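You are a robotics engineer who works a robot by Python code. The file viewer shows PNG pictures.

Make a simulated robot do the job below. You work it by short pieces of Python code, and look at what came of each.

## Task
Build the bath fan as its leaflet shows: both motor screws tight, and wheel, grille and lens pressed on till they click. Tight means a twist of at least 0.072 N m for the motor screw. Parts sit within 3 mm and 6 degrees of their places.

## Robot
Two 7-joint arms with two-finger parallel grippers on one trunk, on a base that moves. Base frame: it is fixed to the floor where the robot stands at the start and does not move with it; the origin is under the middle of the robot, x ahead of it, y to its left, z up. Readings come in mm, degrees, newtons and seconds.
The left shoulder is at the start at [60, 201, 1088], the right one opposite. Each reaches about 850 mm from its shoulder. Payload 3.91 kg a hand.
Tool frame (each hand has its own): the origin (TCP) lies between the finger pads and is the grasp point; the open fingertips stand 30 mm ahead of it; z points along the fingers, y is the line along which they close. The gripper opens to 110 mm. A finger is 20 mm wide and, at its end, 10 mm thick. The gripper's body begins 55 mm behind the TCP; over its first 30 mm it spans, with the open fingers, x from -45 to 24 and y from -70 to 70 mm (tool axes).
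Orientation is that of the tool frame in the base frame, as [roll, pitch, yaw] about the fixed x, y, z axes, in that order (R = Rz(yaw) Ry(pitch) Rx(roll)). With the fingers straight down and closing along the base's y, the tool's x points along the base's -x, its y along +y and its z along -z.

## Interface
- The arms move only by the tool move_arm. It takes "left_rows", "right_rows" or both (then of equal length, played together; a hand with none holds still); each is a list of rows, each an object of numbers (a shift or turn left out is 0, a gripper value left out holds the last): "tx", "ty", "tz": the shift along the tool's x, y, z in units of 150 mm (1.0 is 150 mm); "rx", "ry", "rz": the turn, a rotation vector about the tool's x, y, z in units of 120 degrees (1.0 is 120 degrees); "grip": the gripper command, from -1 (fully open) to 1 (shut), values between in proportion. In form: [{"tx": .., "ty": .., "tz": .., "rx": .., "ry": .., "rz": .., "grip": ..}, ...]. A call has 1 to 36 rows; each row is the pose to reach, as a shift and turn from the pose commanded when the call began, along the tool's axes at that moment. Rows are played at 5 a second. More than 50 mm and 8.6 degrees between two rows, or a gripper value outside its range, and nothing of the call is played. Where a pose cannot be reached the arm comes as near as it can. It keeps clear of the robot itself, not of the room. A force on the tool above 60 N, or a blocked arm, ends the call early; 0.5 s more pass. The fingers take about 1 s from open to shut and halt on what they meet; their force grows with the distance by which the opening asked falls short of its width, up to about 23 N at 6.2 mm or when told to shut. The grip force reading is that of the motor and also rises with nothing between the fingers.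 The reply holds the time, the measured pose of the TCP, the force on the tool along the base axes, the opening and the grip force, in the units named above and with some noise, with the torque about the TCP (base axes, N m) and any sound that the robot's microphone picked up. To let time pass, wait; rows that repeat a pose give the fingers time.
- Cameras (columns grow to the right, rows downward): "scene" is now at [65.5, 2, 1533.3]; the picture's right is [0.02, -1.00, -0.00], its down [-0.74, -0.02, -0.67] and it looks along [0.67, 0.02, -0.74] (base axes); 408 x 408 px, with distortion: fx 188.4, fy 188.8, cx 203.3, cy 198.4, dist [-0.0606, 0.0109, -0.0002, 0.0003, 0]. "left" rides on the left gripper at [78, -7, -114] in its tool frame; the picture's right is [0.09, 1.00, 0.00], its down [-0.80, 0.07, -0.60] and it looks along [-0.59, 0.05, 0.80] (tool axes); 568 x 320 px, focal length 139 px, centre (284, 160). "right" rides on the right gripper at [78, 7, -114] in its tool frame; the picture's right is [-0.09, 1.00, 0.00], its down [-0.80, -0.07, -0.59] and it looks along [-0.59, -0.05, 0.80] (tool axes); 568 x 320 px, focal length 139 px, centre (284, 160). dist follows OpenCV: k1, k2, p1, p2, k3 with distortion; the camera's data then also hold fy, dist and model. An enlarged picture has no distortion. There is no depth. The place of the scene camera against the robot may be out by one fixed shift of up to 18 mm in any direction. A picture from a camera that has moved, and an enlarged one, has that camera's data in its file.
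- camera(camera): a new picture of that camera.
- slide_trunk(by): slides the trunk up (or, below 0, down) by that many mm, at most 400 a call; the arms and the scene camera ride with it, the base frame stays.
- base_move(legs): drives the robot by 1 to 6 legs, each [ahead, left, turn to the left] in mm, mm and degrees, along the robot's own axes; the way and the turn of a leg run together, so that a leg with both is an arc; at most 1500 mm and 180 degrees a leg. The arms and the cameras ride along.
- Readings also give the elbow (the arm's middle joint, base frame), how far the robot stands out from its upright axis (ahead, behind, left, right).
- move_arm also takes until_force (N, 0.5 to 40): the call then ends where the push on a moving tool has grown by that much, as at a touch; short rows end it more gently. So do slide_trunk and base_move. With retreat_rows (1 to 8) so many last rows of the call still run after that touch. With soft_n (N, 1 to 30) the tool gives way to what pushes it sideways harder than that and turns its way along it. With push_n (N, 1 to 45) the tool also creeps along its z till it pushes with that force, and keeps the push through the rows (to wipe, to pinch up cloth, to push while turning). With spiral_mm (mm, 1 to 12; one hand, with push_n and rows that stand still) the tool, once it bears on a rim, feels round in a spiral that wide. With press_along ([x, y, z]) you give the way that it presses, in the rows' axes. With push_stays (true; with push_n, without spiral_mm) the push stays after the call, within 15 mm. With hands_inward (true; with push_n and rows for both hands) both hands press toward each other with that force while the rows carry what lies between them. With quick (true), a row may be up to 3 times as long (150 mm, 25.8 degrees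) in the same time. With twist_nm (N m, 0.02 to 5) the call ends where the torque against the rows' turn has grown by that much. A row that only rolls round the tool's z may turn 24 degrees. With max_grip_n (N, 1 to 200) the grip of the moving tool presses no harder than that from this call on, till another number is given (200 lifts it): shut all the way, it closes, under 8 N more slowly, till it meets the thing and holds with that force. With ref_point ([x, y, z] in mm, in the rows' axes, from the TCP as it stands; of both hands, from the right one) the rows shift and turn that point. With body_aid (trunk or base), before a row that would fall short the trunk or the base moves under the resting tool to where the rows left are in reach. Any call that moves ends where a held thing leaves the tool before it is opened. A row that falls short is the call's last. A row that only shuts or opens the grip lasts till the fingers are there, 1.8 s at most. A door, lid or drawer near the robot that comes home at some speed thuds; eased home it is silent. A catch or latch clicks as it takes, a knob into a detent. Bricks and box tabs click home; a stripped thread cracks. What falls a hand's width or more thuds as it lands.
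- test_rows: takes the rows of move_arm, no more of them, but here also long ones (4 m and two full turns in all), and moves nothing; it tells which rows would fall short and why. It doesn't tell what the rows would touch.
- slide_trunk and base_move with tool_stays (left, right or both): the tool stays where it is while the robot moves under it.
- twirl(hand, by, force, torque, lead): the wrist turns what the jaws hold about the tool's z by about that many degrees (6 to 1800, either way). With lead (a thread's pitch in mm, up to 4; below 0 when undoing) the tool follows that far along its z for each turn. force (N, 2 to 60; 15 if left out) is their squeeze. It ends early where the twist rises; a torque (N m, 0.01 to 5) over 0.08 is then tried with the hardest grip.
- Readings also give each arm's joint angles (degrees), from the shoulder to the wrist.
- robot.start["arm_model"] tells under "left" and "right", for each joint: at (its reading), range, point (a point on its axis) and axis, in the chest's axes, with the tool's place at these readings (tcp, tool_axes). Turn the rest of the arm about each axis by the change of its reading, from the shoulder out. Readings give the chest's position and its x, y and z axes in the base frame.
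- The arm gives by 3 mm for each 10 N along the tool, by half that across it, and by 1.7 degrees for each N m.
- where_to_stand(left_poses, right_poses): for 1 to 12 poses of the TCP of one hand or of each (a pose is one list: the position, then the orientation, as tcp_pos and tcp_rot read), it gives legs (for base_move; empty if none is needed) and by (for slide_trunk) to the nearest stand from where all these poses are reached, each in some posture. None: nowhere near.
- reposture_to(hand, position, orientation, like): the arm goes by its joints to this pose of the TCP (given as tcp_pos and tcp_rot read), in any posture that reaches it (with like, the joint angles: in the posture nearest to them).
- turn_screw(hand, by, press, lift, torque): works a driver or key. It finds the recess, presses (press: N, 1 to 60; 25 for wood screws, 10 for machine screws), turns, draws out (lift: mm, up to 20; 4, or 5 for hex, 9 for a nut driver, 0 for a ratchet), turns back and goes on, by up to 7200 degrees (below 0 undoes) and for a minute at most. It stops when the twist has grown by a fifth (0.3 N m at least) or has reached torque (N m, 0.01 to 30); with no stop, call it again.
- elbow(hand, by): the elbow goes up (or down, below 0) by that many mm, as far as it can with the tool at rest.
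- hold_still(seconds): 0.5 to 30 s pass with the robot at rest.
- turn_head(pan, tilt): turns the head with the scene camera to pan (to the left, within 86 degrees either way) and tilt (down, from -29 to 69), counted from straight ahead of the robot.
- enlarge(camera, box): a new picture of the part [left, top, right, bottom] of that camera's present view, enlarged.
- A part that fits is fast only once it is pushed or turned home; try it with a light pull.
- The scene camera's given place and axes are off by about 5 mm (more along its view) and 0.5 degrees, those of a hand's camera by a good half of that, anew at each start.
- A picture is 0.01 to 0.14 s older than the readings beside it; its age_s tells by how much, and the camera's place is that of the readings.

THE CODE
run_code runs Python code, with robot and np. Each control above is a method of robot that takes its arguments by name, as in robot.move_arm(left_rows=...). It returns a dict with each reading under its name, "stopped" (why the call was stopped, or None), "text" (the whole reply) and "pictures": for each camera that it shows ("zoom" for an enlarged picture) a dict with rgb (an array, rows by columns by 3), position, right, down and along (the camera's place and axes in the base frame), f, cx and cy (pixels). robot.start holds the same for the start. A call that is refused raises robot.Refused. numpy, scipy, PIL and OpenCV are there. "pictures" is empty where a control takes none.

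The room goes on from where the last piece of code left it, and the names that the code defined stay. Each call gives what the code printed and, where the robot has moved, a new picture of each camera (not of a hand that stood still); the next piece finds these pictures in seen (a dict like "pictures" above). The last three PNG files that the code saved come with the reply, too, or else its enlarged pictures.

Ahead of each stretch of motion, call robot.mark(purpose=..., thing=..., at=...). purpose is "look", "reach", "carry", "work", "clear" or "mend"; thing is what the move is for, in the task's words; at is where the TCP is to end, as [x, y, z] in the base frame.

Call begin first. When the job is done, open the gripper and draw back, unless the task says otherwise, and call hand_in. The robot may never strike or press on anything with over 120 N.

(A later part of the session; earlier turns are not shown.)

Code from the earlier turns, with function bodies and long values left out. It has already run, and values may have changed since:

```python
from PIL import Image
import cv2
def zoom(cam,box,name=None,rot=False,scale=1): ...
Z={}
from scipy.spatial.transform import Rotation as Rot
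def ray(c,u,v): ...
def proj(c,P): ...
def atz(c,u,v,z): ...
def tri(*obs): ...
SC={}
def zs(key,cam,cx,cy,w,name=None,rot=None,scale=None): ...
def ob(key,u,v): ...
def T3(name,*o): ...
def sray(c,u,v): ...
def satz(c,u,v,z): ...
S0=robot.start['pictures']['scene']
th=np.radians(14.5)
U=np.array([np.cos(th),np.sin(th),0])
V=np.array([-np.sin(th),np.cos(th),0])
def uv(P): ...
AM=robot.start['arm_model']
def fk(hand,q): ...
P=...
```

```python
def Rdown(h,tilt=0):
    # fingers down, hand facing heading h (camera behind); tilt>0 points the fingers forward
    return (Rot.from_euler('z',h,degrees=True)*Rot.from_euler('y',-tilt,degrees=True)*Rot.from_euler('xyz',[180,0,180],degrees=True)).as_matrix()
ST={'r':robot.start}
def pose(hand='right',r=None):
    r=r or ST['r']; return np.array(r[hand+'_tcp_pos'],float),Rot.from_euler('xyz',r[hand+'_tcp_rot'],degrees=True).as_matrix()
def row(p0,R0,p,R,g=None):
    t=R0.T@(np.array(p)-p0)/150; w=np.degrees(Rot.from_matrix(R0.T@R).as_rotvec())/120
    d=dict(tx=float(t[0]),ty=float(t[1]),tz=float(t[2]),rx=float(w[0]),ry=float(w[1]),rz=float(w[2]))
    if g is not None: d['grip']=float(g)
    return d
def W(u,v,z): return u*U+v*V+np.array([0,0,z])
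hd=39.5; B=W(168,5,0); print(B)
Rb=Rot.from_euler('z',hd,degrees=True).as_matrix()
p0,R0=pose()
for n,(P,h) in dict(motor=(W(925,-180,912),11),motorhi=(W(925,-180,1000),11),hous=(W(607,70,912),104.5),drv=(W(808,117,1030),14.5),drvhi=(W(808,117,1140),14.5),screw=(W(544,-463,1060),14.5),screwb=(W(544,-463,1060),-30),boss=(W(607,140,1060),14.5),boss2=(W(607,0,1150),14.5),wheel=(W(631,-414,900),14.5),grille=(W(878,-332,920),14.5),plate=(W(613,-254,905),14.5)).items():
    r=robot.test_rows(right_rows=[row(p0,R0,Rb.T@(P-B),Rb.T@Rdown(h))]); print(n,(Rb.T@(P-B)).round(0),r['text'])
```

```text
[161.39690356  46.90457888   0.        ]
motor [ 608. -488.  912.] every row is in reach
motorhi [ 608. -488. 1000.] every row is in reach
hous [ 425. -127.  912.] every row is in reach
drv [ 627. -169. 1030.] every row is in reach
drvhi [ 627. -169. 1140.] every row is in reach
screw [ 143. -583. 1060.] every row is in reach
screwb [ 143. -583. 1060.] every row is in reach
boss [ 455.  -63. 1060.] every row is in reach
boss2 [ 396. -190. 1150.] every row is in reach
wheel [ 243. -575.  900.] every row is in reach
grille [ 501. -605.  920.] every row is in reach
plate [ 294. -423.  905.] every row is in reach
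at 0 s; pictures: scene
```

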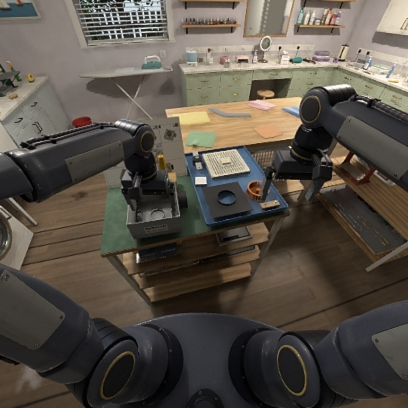

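```python
def show(r,keys=('right_tcp_pos','right_tcp_rot','right_force','right_moment','right_opening','right_grip_force')):
    ST['r']=r
    print('stopped:',r['stopped'],{k.replace('right_',''):r.get(k) for k in keys})
    for k in r:
        if k not in robot.start: print('  ',k,':',r[k])
robot.mark(purpose='reach',thing='motor',at=[596,146,1204])
r=robot.base_move(legs=[[171,-10.5,39.5]]); ST['r']=r; print(r['text'])
robot.mark(purpose='look',thing='leaflet',at=r['right_tcp_pos'])
r=robot.turn_head(pan=-36,tilt=52); show(r)
```

```text
time_s: 2.3
left_tcp_pos: [372.5, 435.2, 1129.4]
left_tcp_rot: [180.0, 0.0, -140.2]
left_force: [0.0, 0.4, -0.3]
left_moment: [0.04, 0.02, -0.04]
left_opening: 109.9
left_grip_force: 0.1
left_joint angles: [-20.5, 13.8, -1.8, 96.8, -19.0, 76.8, 24.2]
left_elbow: [79.0, 352.6, 1405.5]
right_tcp_pos: [592.3, 146.3, 1205.7]
right_tcp_rot: [180.0, 0.0, -140.2]
right_force: [0.4, 0.4, -0.3]
right_moment: [0.01, -0.03, 0.0]
right_opening: 110.2
right_grip_force: 0.1
right_joint angles: [-4.4, 7.6, 16.0, 88.5, -20.8, 91.3, 21.3]
right_elbow: [440.0, -128.6, 1406.3]
trunk travel left (down, up): [-532.0, 58.0]
robot x, y, heading: [158.8, 43.5, 39.7]
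stands out: [463.0, 287.0, 357.0, 387.0]
chest position: [159.9, 45.1, 1088.5]
chest axes: [[0.7682, 0.6402, -0.0008], [-0.6402, 0.7682, 0.0002], [0.0008, 0.0004, 1.0]]
head pan, tilt: [1.3, 47.8]
stopped: None {'tcp_pos': [592.7, 146.5, 1205.0], 'tcp_rot': [179.9, -0.1, -140.2], 'force': [-0.5, 0.3, 0.6], 'moment': [0.02, -0.03, 0.03], 'opening': 110.2, 'grip_force': 0.0}
at 4 s; pictures: scene, right, left
```

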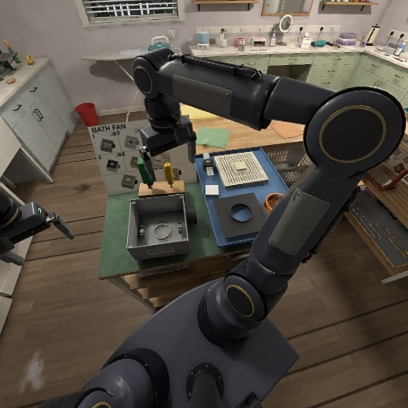

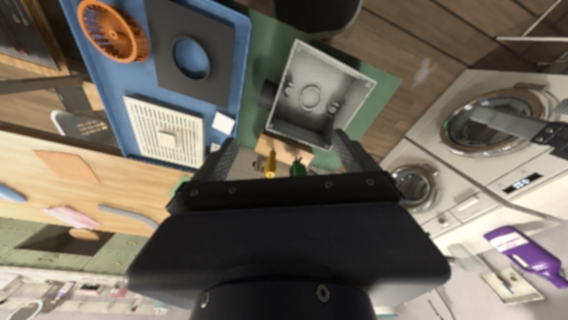

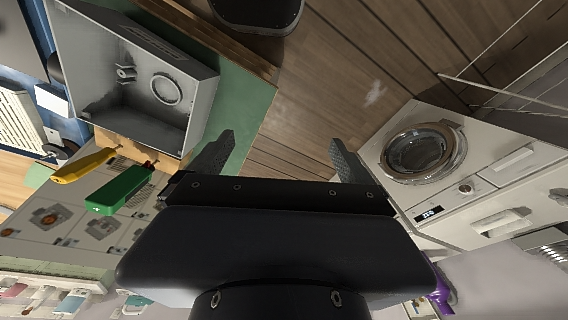

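```python
zs('s1_hous','scene',160,226,72,'a.png')
zs('r1_hous','right',320,95,200,'b.png')
zs('l1_hous','left',140,80,260,'c.png')
```

```text
at 4 s; pictures: a.png, b.png, c.png
```

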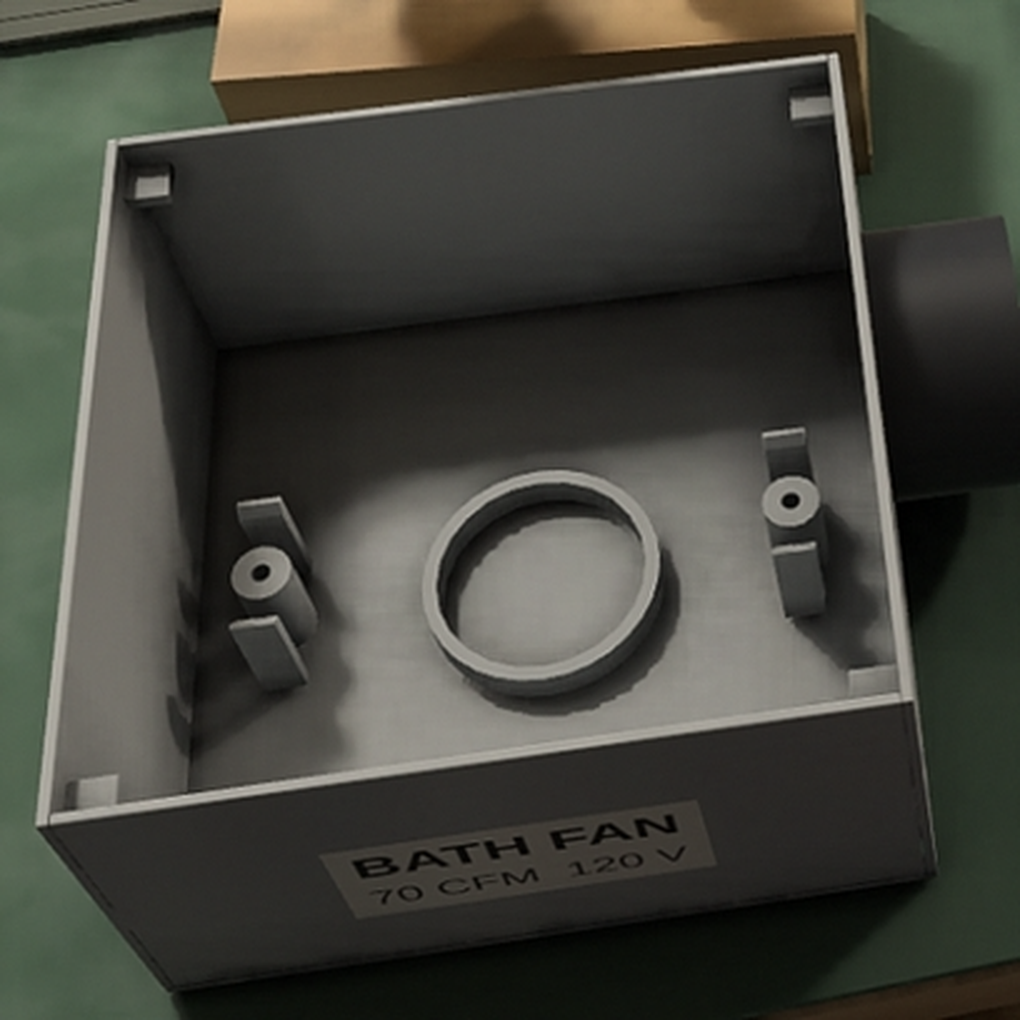

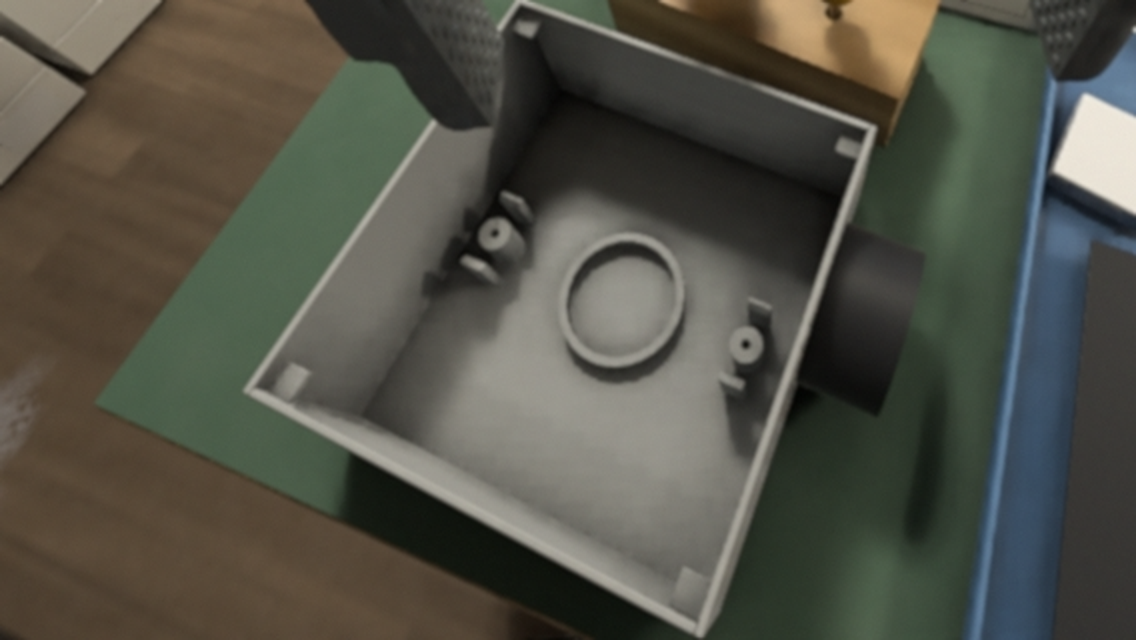

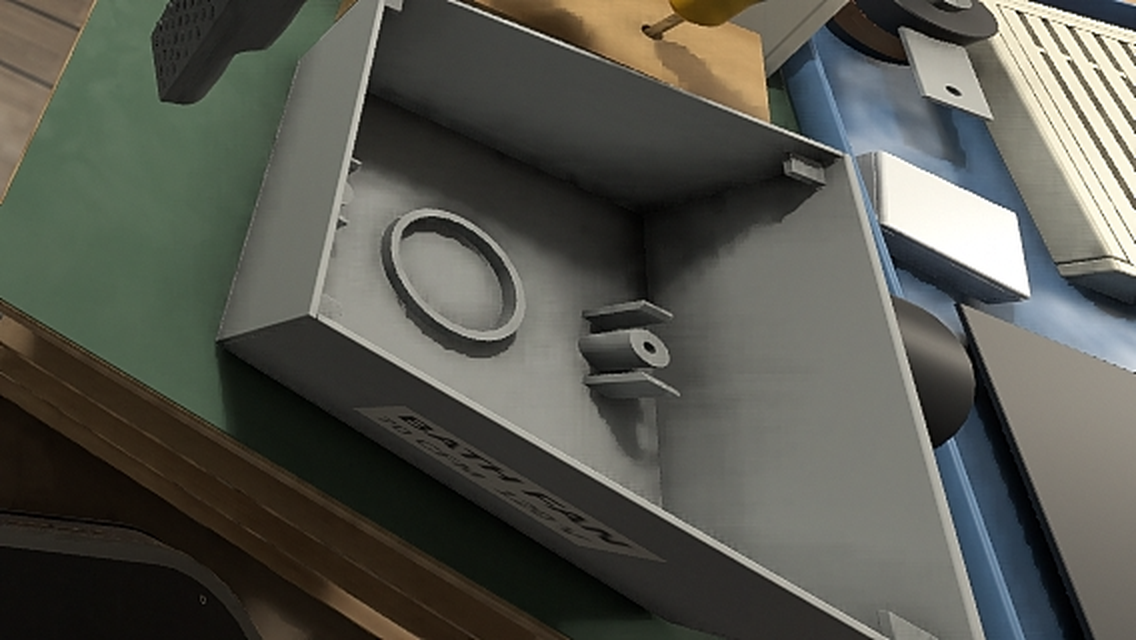

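```python
zs('s1_leaf','scene',128,158,80,'a.png')
zs('l1_leaf','left',85,205,200,'b.png')
zs('s1_drv','scene',158,175,68,'c.png')
```

```text
at 4 s; pictures: a.png, b.png, c.png
```

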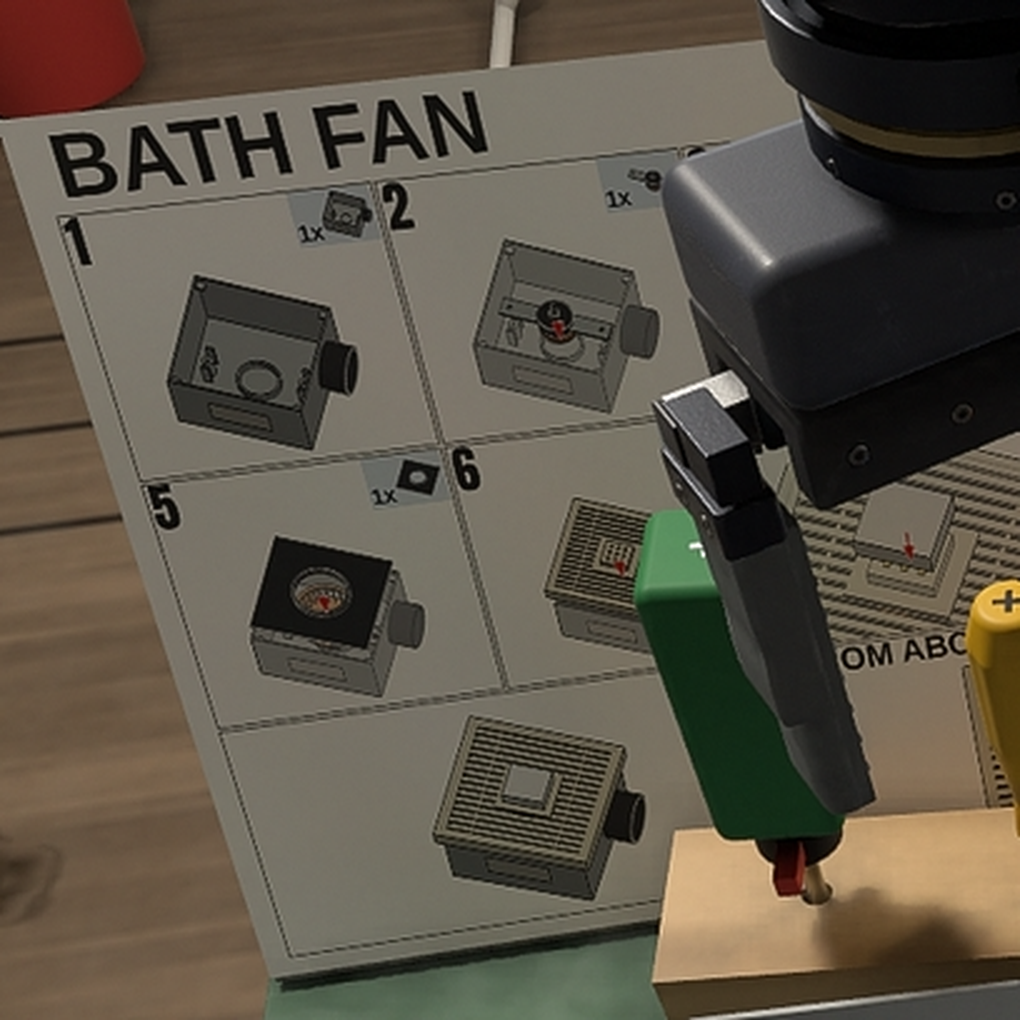

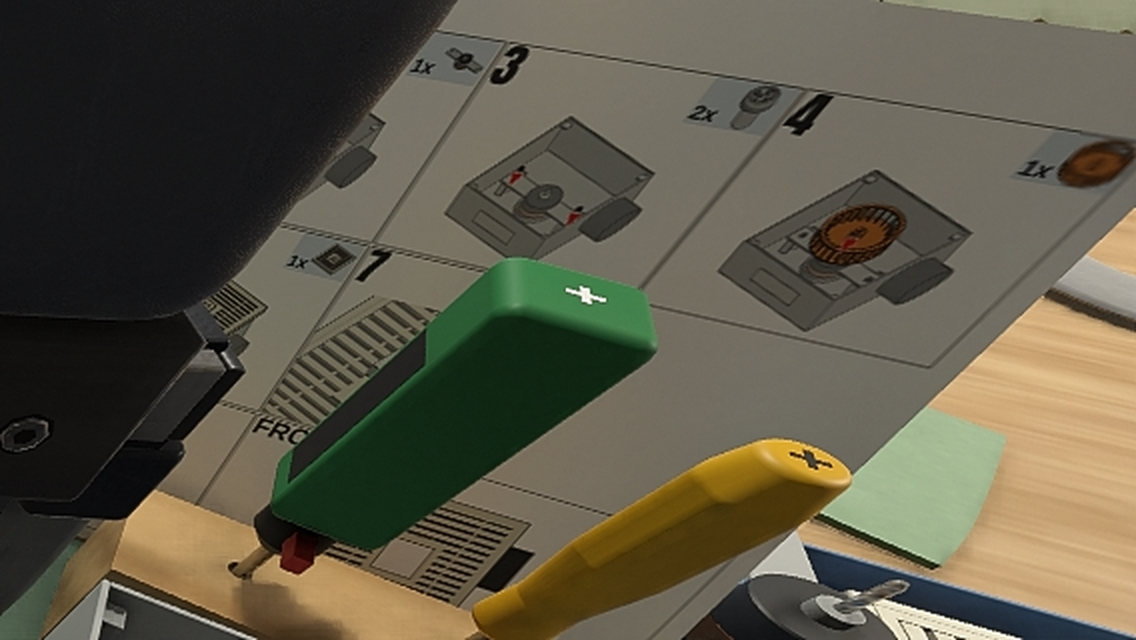

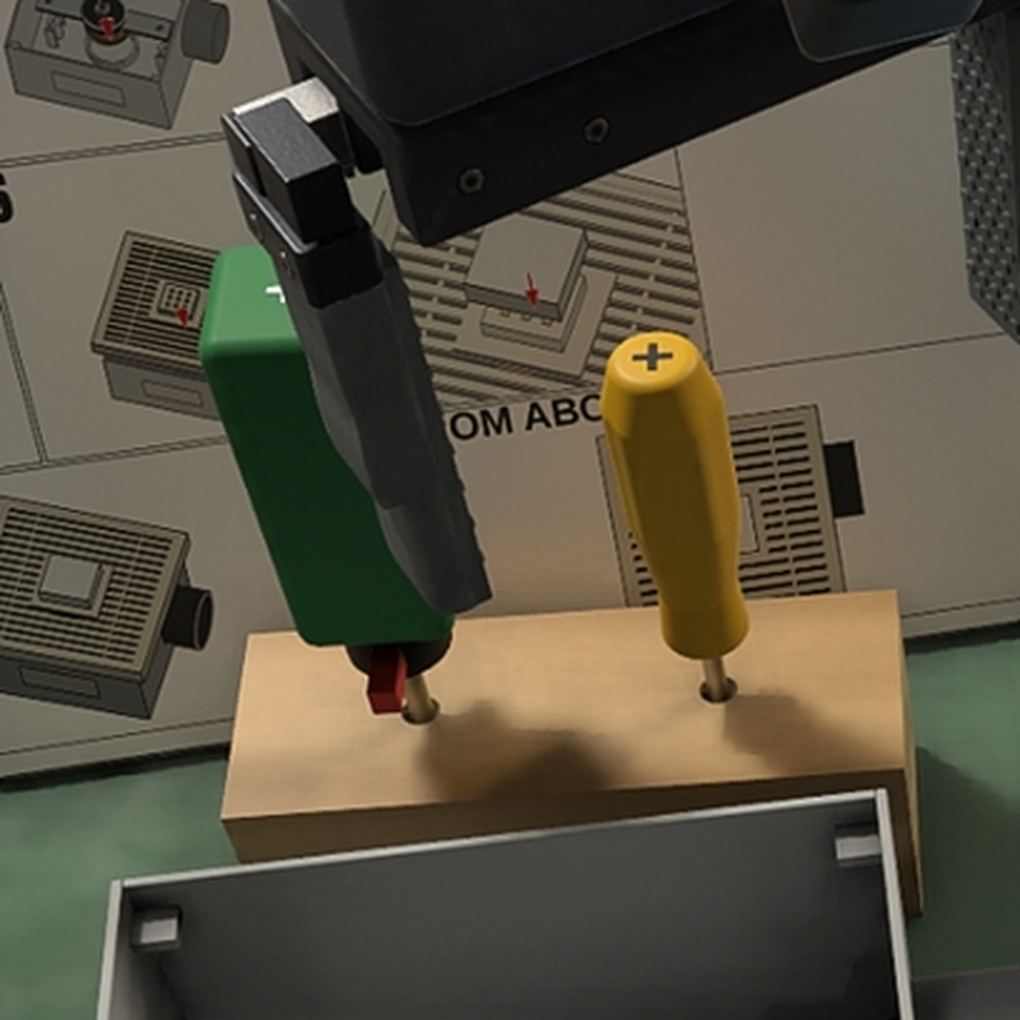

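```python
zs('s1_motor','scene',235,175,72,'a.png')
zs('l1_motor','left',60,130,140,'b.png')
zs('r1_motor','right',180,132,140,'c.png')
```

```text
at 4 s; pictures: a.png, b.png, c.png
```

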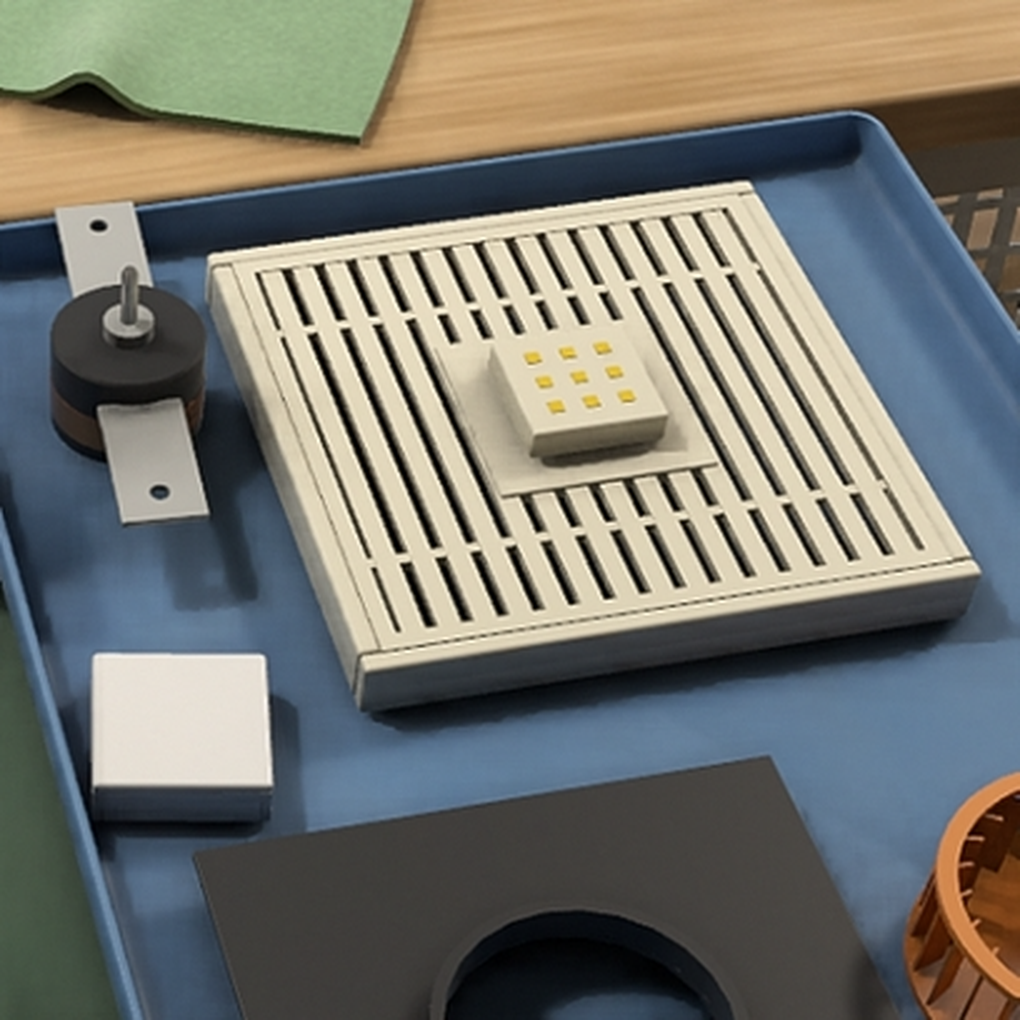

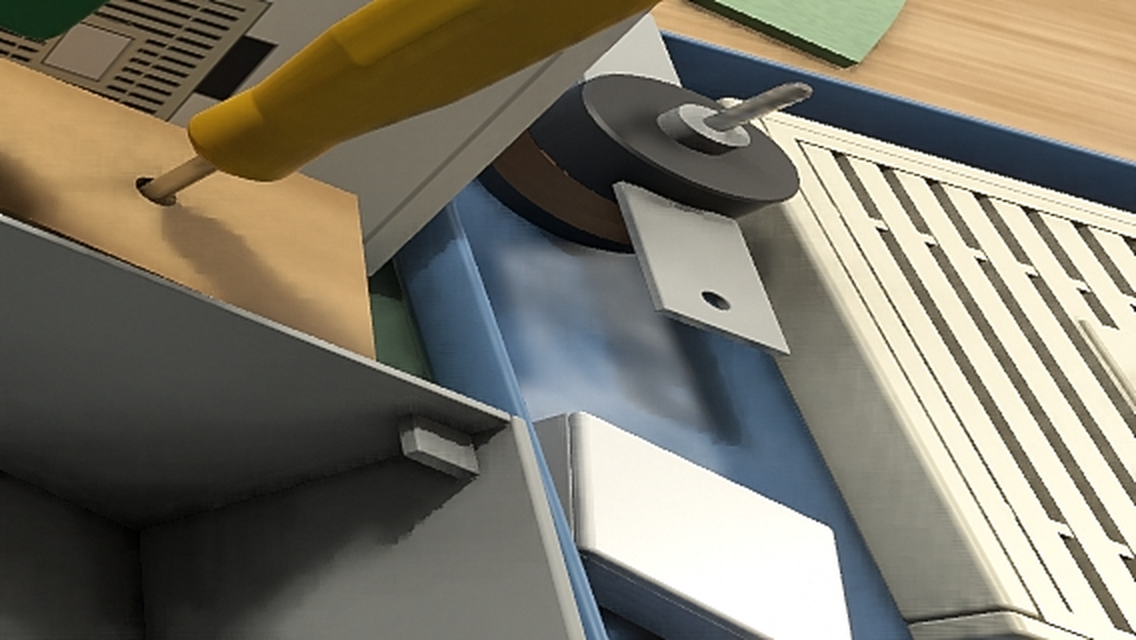

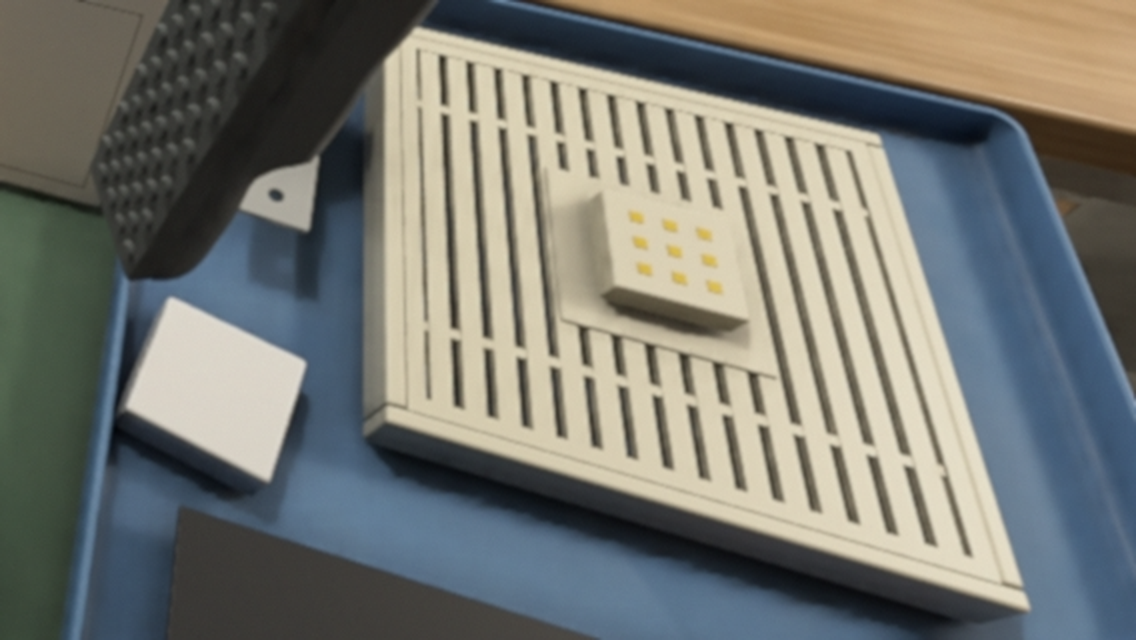

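```python
from scipy.optimize import least_squares
OB=dict(
bossL=[('s_hous',280,571),('l_hous',319,311),('s1_hous',261,572),('r1_hous',495,233)],
bossR=[('l_hous',812,253),('s1_hous',790,500),('r1_hous',745,344),('l1_hous',649,348)],
hFL=[('s_hous',84,728),('l_hous',89,545),('s1_hous',37,827),('r1_hous',245,390),('l1_hous',309,316)],
hFR=[('s_hous',888,600),('l_hous',1032,424),('s1_hous',914,700),('r1_hous',703,637)],
hBR=[('s1_hous',837,54),('r1_hous',877,126),('l1_motor',524,418)],
hBL=[('s1_hous',108,141),('l1_leaf',104,580)],
mh_near=[('s_motor',347,473),('s1_motor',160,492),('l1_motor',716,300),('r1_motor',276,195)],
mh_far=[('s_motor',288,252),('s1_motor',98,226)],
mtip=[('s_motor',314,274),('s1_motor',129,269),('l1_motor',808,90)],
mcollar=[('s_motor',316,327),('s1_motor',129,321),('l1_motor',714,125)],
led=[('s_motor',739,365),('s1_motor',579,377),('r1_motor',674,252)],
ytop=[('s_leaf',455,636),('r_drv',661,89),('s1_drv',652,357),('l1_leaf',811,459)],
gtop=[('r_drv',184,37),('l1_leaf',585,295)],
ghole=[('r_drv',681,471),('s1_drv',420,711),('l1_leaf',240,570)],
yhole=[('s1_drv',718,689),('l1_motor',156,191),('r1_hous',834,12)],
stFL=[('s1_drv',221,818),('r_drv',455,586),('l1_leaf',112,567)],
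stBR=[('s1_drv',896,590),('l1_motor',358,195),('s_leaf',676,877)],
plBL=[('s_motor',384,781),('s1_motor',193,853),('r1_motor',179,506),('l1_hous',958,303)],
lensBL=[('s_motor',289,617),('s1_motor',93,655),('l1_motor',579,412),('r1_motor',171,297)],
lensBR=[('s_motor',452,614),('s1_motor',266,655),('l1_motor',833,525),('r1_motor',307,363)],
lensFL=[('s_motor',289,726),('s1_motor',94,786),('l1_motor',579,546),('r1_motor',121,409)],
lensFR=[('s_motor',459,724),('s1_motor',273,785),('r1_motor',270,483),('l1_hous',1030,297)],
screw1=[('s_wheel',588,635),('l_tray',767,375),('r_tray',800,271)],
screw2=[('s_wheel',733,604),('l_tray',884,353),('r_tray',921,233)],
plFR=[('s_wheel',404,724),('l_tray',611,444),('r_tray',649,364)],
hub=[('s_wheel',473,428),('l_tray',609,192),('r_tray',717,97)],
tabR=[('s_wheel',964,772),('l_tray',1073,502),('r_tray',1113,353)],
)
CAMI={'s':0,'l':1,'r':2}
CAL=dict(m=np.zeros((3,6)),sh=np.zeros(3),view={})
def grp(key): return key.split('_')[0]
def corr(key,cal=None):
    cal=cal or CAL; c=Z[key]; g=grp(key); m=cal['m'][CAMI[key[0]]]
    Rc=np.array([c['right'],c['down'],c['along']]).T
    pos=c['position']+Rc@m[:3]; Rn=Rc@Rot.from_rotvec(np.radians(m[3:])).as_matrix()
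    if key[0]=='s': pos=pos+Rot.from_euler('z',0 if g=='s' else 39.7,degrees=True).apply(cal['sh'])
    if g in cal['view']:
        w=cal['view'][g]; pos=pos+w[:3]; Rn=Rot.from_rotvec(np.radians(w[3:])).as_matrix()@Rn
    d=dict(c); d.update(position=pos,right=Rn[:,0],down=Rn[:,1],along=Rn[:,2]); return d
def oc(key,u,v):
    c,u,v=ob(key,u,v); return corr(key),u,v
PT={}; KNOWN={}; EXTRA=[]
def bundle(verbose=True):
    names=list(OB); groups=sorted({grp(o[0]) for n in names for o in OB[n]}); keys=sorted({o[0] for n in names for o in OB[n]})
    x0=np.concatenate([CAL['m'].ravel(),CAL['sh'],np.zeros(6*len(groups))]+[tri(*[oc(*o) for o in OB[n]])[0] if len(OB[n])>1 else KNOWN[n][0] for n in names])
    def un(x):
        cal=dict(m=x[:18].reshape(3,6),sh=x[18:21],view={g:x[21+6*i:27+6*i] for i,g in enumerate(groups)})
        return cal,dict(zip(names,x[21+6*len(groups):].reshape(-1,3)))
    def res(x):
        cal,P=un(x); C={k:corr(k,cal) for k in keys}; r=[]
        for n in names:
            for o in OB[n]:
                _,u,v=ob(*o); r+=list((proj(C[o[0]],P[n])-[u,v])/0.7)
            if n in KNOWN: r+=list((P[n]-KNOWN[n][0])/KNOWN[n][1])
        for f in EXTRA: r+=list(np.atleast_1d(f(P,cal)))
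        r+=list(cal['m'][0]/[4,4,6,.4,.4,.4])+list((cal['m'][1:]/[2,2,3,.25,.25,.25]).ravel())+list(cal['sh']/8)
        for g in groups: r+=list(cal['view'][g]/([.8,.8,.4,.06,.06,.15] if len(g)==1 else [.3,.3,.3,.06,.06,.06]))
        return np.array(r)
    s=least_squares(res,x0,loss='soft_l1',f_scale=2.); cal,P=un(s.x); CAL.update(cal); PT.update(P)
    cov=np.linalg.inv(s.jac.T@s.jac); sd=np.sqrt(np.diag(cov))
    print('cost',round(s.cost,1),'n',len(s.fun)-len(s.x)); print(cal['m'].round(2),cal['sh'].round(1),'sd right',sd[12:18].round(2))
    sdp=dict(zip(names,sd[21+6*len(groups):].reshape(-1,3)))
    for n in (names if verbose is True else verbose or []):
        print(n,P[n].round(1),sdp[n].round(1),[round(float(np.linalg.norm(proj(corr(o[0]),P[n])-ob(*o)[1:])),1) for o in OB[n]])
bundle()
```

```text
cost 21.3 n 99
[[-1.9   1.2  -3.36  0.31 -0.27 -0.06]
 [-0.05 -1.47 -0.32 -0.02  0.02  0.21]
 [-0.46  0.79 -0.59  0.17  0.14 -0.02]] [-0.2  0.   0.6] sd right [1.69 1.62 2.04 0.18 0.13 0.13]
bossL [548.  294.7 894.9] [2.4 1.6 3.1] [0.3, 0.4, 0.2, 0.1]
bossR [580.  154.5 895.1] [2.5 1.5 2.9] [0.1, 0.2, 0.2, 0.5]
hFL [445.  299.1 964.8] [1.8 1.3 2.6] [0.3, 0.2, 0.3, 0.4, 0.8]
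hFR [489.9 104.7 964.3] [2.  1.4 2.7] [0.2, 0.1, 0.2, 0.2]
hBR [684.1 149.7 964.8] [2.9 1.7 2.7] [0.7, 0.2, 0.4]
hBL [638.7 343.9 965.1] [2.8 1.7 2.8] [0.1, 0.2]
mh_near [874.3  49.6 895.2] [4.1 2.2 3.2] [0.5, 0.3, 0.3, 0.3]
mh_far [1013.4   79.2  896. ] [10.6  2.6  7.7] [0.0, 0.0]
mtip [942.8  64.2 933.7] [4.5 2.3 3.1] [0.3, 0.8, 0.9]
mcollar [944.1  64.2 909.9] [4.6 2.3 3.2] [0.4, 0.2, 0.2]
led [939.  -95.9 898.5] [4.9 2.8 3.7] [0.0, 0.3, 0.2]
ytop [ 745.9  209.9 1056.3] [3.  1.8 2.5] [0.3, 0.1, 0.1, 0.4]
gtop [ 730.9  292.  1086.2] [3.  1.8 2.4] [0.0, 0.1]
ghole [731.7 293.9 930.5] [3.2 1.9 2.9] [0.4, 0.4, 0.1]
yhole [745.8 210.1 930.4] [3.2 1.8 2.9] [0.1, 0.1, 0.3]
stFL [688.3 339.5 930.7] [3.  1.9 2.9] [0.1, 0.4, 0.5]
stBR [788.6 163.9 930.2] [3.5 1.9 2.9] [0.4, 0.6, 0.9]
plBL [731.3  31.9 878.7] [3.3 2.  3.1] [0.3, 0.3, 0.3, 0.2]
lensBL [810.4  67.9 881.2] [3.7 2.  3.1] [0.4, 0.3, 0.9, 0.7]
lensBR [814.8  10.9 881.2] [3.8 2.2 3.2] [0.9, 0.5, 1.6, 0.3]
lensFL [754.4  65.  880.4] [3.4 1.9 3.1] [1.1, 1.1, 0.2, 1.4]
lensFR [758.4   7.2 880.9] [3.5 2.1 3.1] [0.6, 0.5, 0.4, 0.4]
screw1 [ 628.1 -263.7  889. ] [3.2 2.7 3.2] [0.1, 0.5, 0.4]
screw2 [ 642.  -311.5  888.9] [3.4 3.  3.3] [0.2, 0.2, 0.1]
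plFR [ 600.1 -205.2  878.2] [3.  2.4 3.1] [0.2, 0.0, 0.2]
hub [ 713.4 -241.7  893.9] [3.7 2.7 3.2] [0.3, 0.1, 0.4]
tabR [ 602.7 -382.3  857.2] [3.4 3.3 3.5] [0.2, 0.7, 0.6]
at 4 s; pictures: none, as the robot has not moved
```

```python
th=np.radians(12.9); U=np.array([np.cos(th),np.sin(th),0]); V=np.array([-np.sin(th),np.cos(th),0])
a=atz(*oc('s_leaf',854,914),862); b=atz(*oc('s1_leaf',274,978),862); print('leaflet bottom',uv(a),uv(b))
for z in (1060,1100,1140): print(uv(atz(*oc('s_leaf',719,43),z)))
print('motor',uv(PT['mcollar']))
print('ring',tri(oc('l_hous',577,324),oc('s1_hous',542,575),oc('r1_hous',622,300),oc('l1_hous',457,275)))
for p in [(467,333),(481,331),(672,315),(686,313)]: print(uv(atz(*oc('l_hous',*p),874)))
print('motor top',tri(oc('s1_motor',128,333),oc('l1_motor',691,139)))
for p in [(52,333),(205,333)]: print(uv(atz(*oc('s1_motor',*p),904)))
print('tray rim',tri(oc('s_motor',132,272),oc('s1_motor',-60,235)), uv(atz(*oc('s_motor',160,400),880)))
print('grille left',uv(atz(*oc('s1_motor',209,255),882)),uv(atz(*oc('s1_motor',358,672),882)))
zs('s1_hand','scene',166,130,100,'a.png')
```

```text
leaflet bottom [853.2 -80.4 862. ] [831. 340. 862.]
[1147.2  -82.1 1060. ]
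[1055.8  -76.1 1100. ]
[ 964.5  -70.  1140. ]
motor [ 934.6 -148.2  909.9]
ring (array([562.5, 223.5, 874.5]), [0.2, 0.8, 0.5, 0.7])
[599.9 125.6 874. ]
[600.1 121.4 874. ]
[597.6  63.7 874. ]
[597.8  59.4 874. ]
motor top (array([943.5,  63.8, 903.8]), [1.0, 1.0])
[ 939.5 -121.5  904. ]
[ 931.  -175.3  904. ]
tray rim (array([1028.5,  142.8,  875.7]), [1.8, 1.8]) [941.2 -87.5 880. ]
grille left [ 999.2 -190.8  882. ] [ 783.3 -199.4  882. ]
at 4 s; pictures: a.png
```

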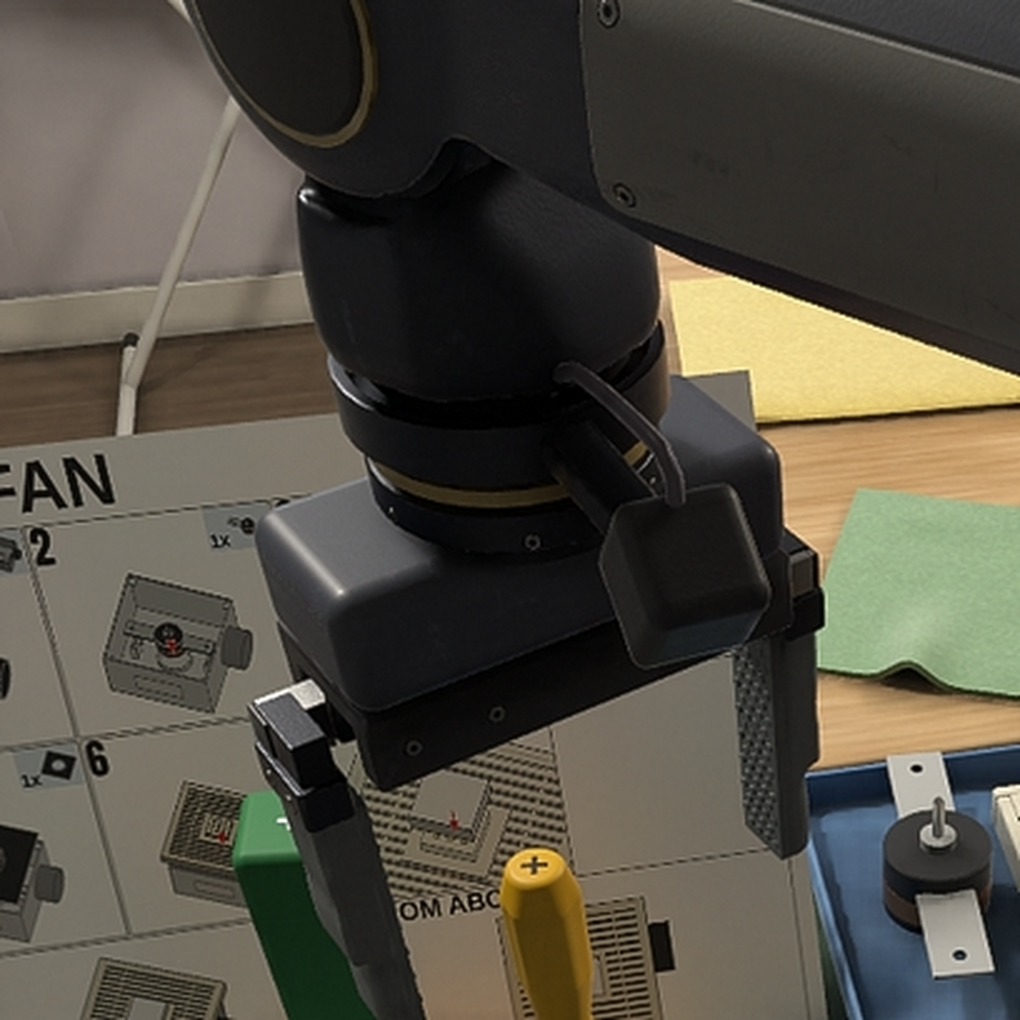

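```python
P,e=tri(oc('s_leaf',719,43),oc('s1_hand',748,370)); print(uv(P),e)
zs('l1_top','left',40,250,140,'a.png')
p,R=pose()
def overlay(key,pts,name,lines=(),col=(255,0,0)):
    rot,s=SC[key]; c=corr(key); im=Image.fromarray(c['rgb']); H,Wd=c['rgb'].shape[:2]
    if rot: im=im.rotate(180)
    a=np.array(im.resize((int(Wd*s),int(H*s)),Image.LANCZOS))
    def pp(P):
        u,v=proj(c,P)
        if rot: u=Wd-u; v=H-v
        return (int(round((u*s-.5)*16)),int(round((v*s-.5)*16)))
    for P in pts: cv2.circle(a,pp(P),40,col,1,cv2.LINE_AA,4)
    for L in lines:
        for A,B_ in zip(L[:-1],L[1:]): cv2.line(a,pp(A),pp(B_),(0,255,0),1,cv2.LINE_AA,4)
    Image.fromarray(a).save(name)
def rect(p,R,x0,x1,y0,y1,z): return [p+R@np.array(q,float) for q in [(x0,y0,z),(x1,y0,z),(x1,y1,z),(x0,y1,z),(x0,y0,z)]]
overlay('s1_hand',[p,p+R@[78,7,-114]],'b.png',[rect(p,R,-24,24,-60,60,-75),rect(p,R,-24,24,-60,60,-105),rect(p,R,-10,10,55,65,30),rect(p,R,-10,10,-55,-65,30)])
```

```text
[1000.1  -72.4 1124.4] [0.0, 0.0]
at 4 s; pictures: a.png, b.png
```

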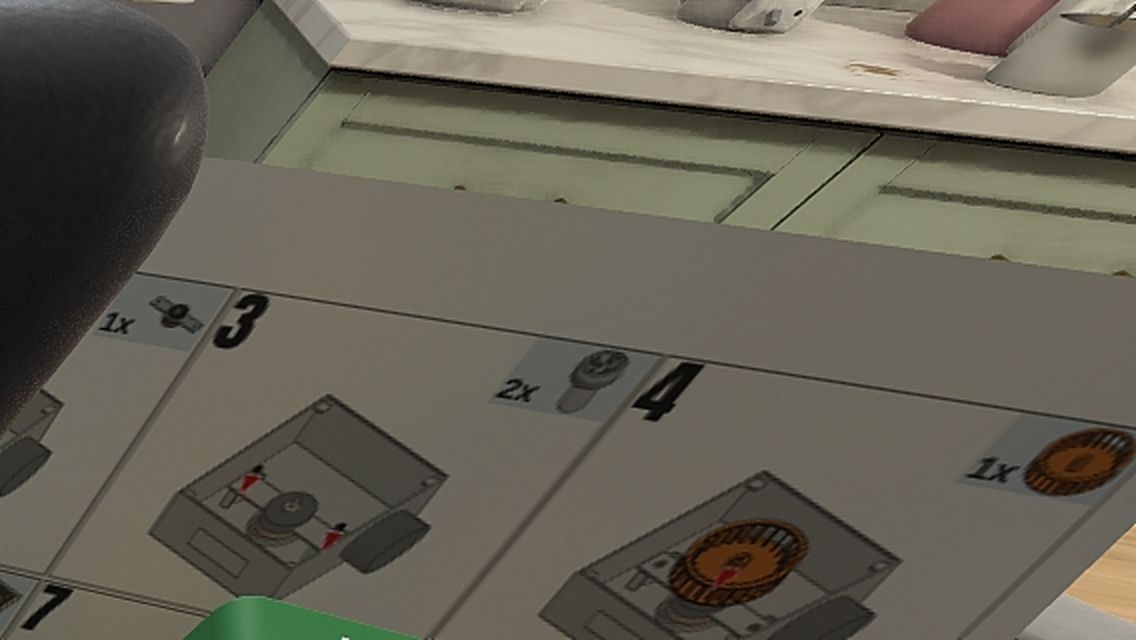

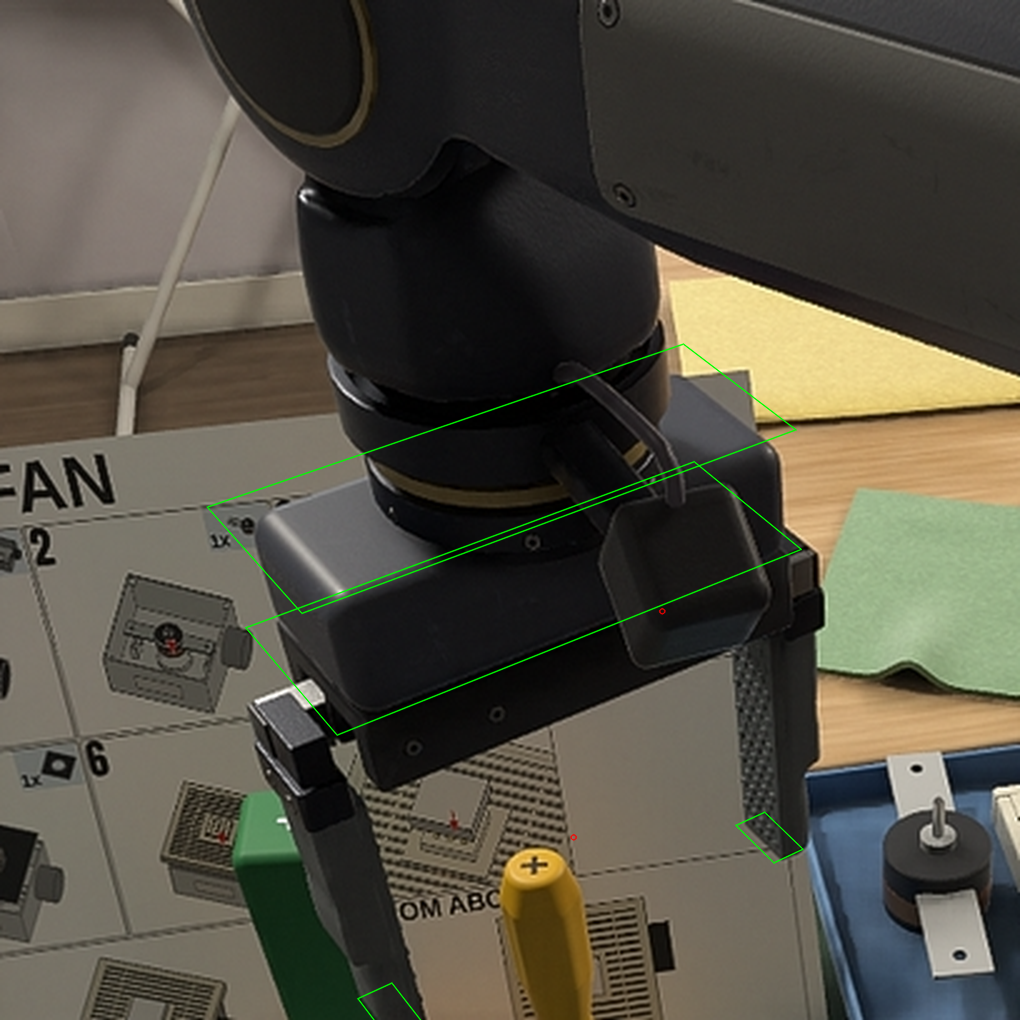

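```python
from scipy.spatial.transform import Slerp
from scipy.ndimage import gaussian_filter1d
def G(w): return 1-2*w/110
CMD={'p':None,'R':None,'g':-1}
def cmdpose():
    return (CMD['p'],CMD['R']) if CMD['p'] is not None else pose()
def plan(wps,step=42,ang=7.5,blend=35,ease=True):
    # wps: list of (pos,R,grip or None); corners are rounded, the pace eases in and out
    p0,R0=cmdpose(); Ps=[p0]+[np.array(w[0],float) for w in wps]; Rs=[R0]+[w[1] for w in wps]; gs=[CMD['g']]
    for w in wps: gs.append(w[2] if len(w)>2 and w[2] is not None else gs[-1])
    s=[0]
    for i in range(len(wps)):
        a=np.degrees(Rot.from_matrix(Rs[i].T@Rs[i+1]).magnitude())
        s.append(s[-1]+max(np.linalg.norm(Ps[i+1]-Ps[i]),a*step/ang,0.01))
    s=np.array(s); L=s[-1]; Ps=np.array(Ps); sl=Slerp(s,Rot.from_matrix(Rs))
    lin=lambda t: np.array([np.interp(t,s,Ps[:,k]) for k in range(3)])
    def pos(t):
        for i in range(1,len(s)-1):
            b=min(blend,(s[i]-s[i-1])/2,(s[i+1]-s[i])/2)
            if abs(t-s[i])<b:
                q=(t-s[i]+b)/(2*b); return (1-q)**2*lin(s[i]-b)+2*q*(1-q)*Ps[i]+q*q*lin(s[i]+b)
        return lin(t)
    n=1
    while True:
        w=np.array([min(1,(i+1)/2.5,(n-i)/3.5) for i in range(n)]) if ease else np.ones(n)
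        if w.max()/w.sum()*L<=step and (not ease or L/w.sum()<=step*1.3): break
        n+=1
    ts=np.minimum(np.cumsum(w)/w.sum()*L,L); usegrip=any(abs(g-gs[0])>1e-6 for g in gs)
    rows=[]
    for t in ts:
        i=min(np.searchsorted(s,t-1e-9),len(s)-1)
        rows.append(row(p0,R0,pos(t),sl(t).as_matrix(),gs[i] if usegrip and abs(gs[i]-gs[0])>1e-6 else None))
    return rows,Ps[-1],Rs[-1],gs[-1]
def go(wps,step=42,ang=7.5,blend=35,ease=True,**kw):
    rows,p,R,g=plan(wps,step,ang,blend,ease)
    t=robot.test_rows(right_rows=rows)['text']
    if 'every row' not in t: print('NOT MOVED',t); return None
    r=robot.move_arm(right_rows=rows,**kw); print(len(rows),'rows'); show(r); CMD['g']=g
    if r['stopped'] or 'push_n' in kw or 'soft_n' in kw: CMD['p']=None
    else: CMD['p'],CMD['R']=p,R; print('  err',(pose()[0]-p).round(1))
    return r
def grip(g,n=1,**kw):
    r=robot.move_arm(right_rows=[dict(grip=float(g))]*n,**kw); CMD['g']=g; show(r); return r
Pm=np.array([943.8,64.2,0]); Rm=Rdown(12)
robot.mark(purpose='reach',thing='motor',at=[943.8,64.2,914])
r=go([(W(770,-152,1130),Rdown(22),G(70)),(W(915,-152,1030),Rm),(Pm+[0,0,972],Rm)],blend=70)
zs('r2_motor','right',284,130,200,'a.png')
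zs('s2_motor','scene',210,160,68,'b.png')
```

```text
14 rows
stopped: None {'tcp_pos': [943.0, 63.2, 973.6], 'tcp_rot': [-180.0, 0.1, -167.9], 'force': [-0.2, -0.2, 0.3], 'moment': [-0.01, 0.0, -0.02], 'opening': 70.1, 'grip_force': 0.0}
   right joints allow a turn about the tool's z of : [170.0, -180.0]
  err [-0.8 -1.   1.6]
at 8 s; pictures: scene, right, a.png, b.png
```

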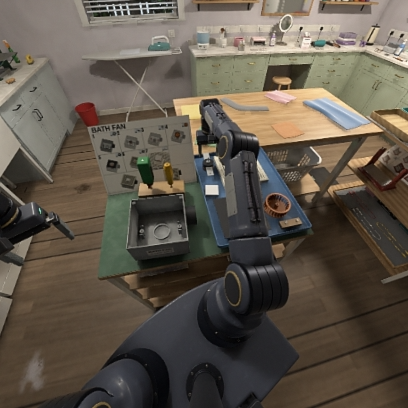

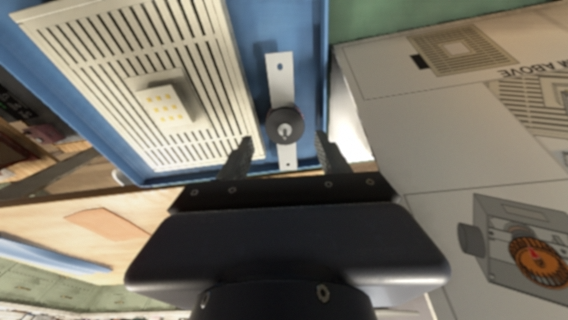

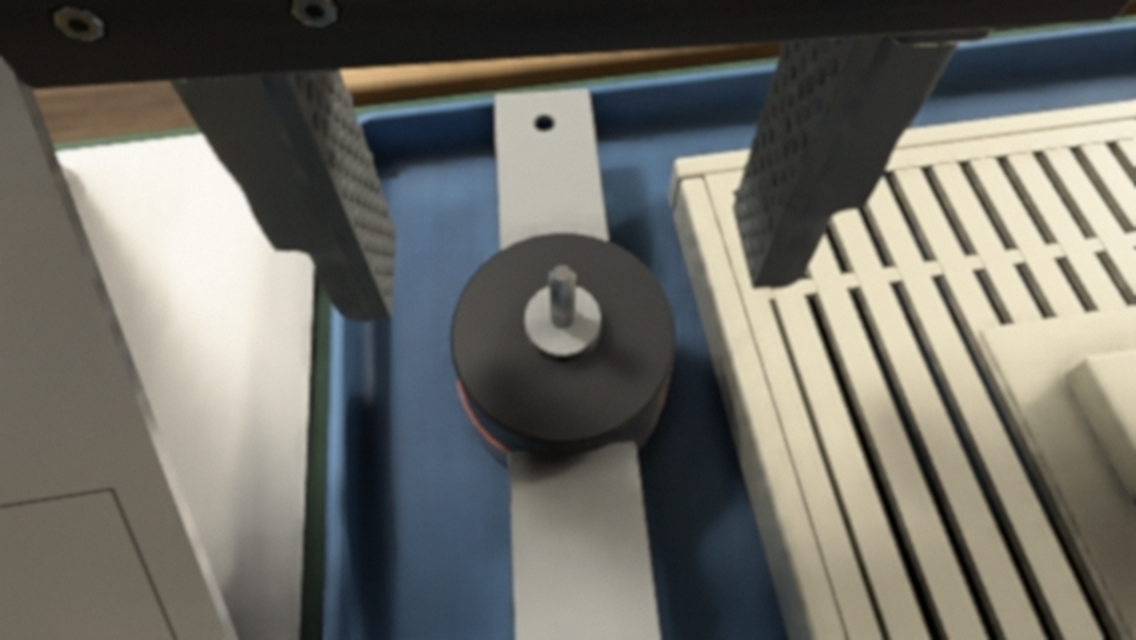

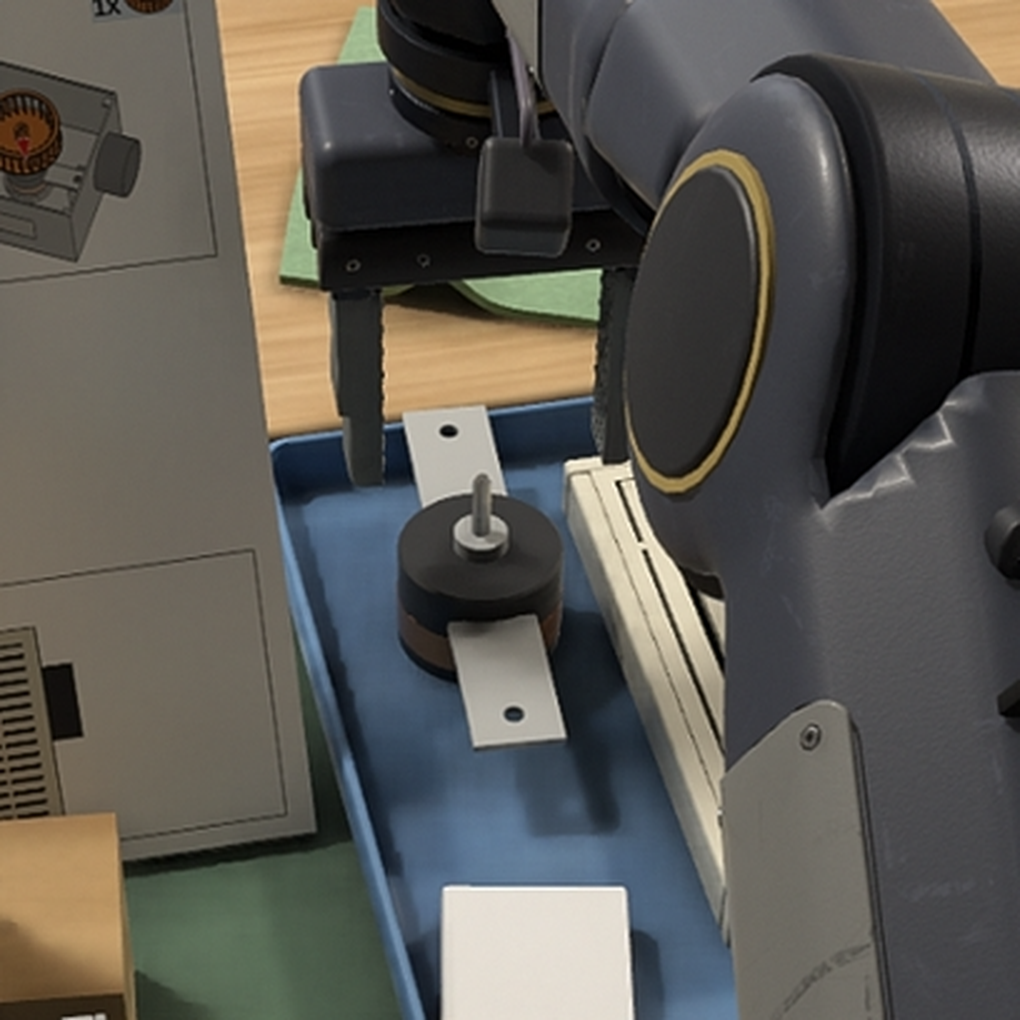

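```python
zs('r2_near','right',284,90,200,'a.png')
zs('r2_grille','right',150,95,300,'b.png')
zs('r2_leaf','right',480,70,176,'c.png')
```

```text
at 8 s; pictures: a.png, b.png, c.png
```

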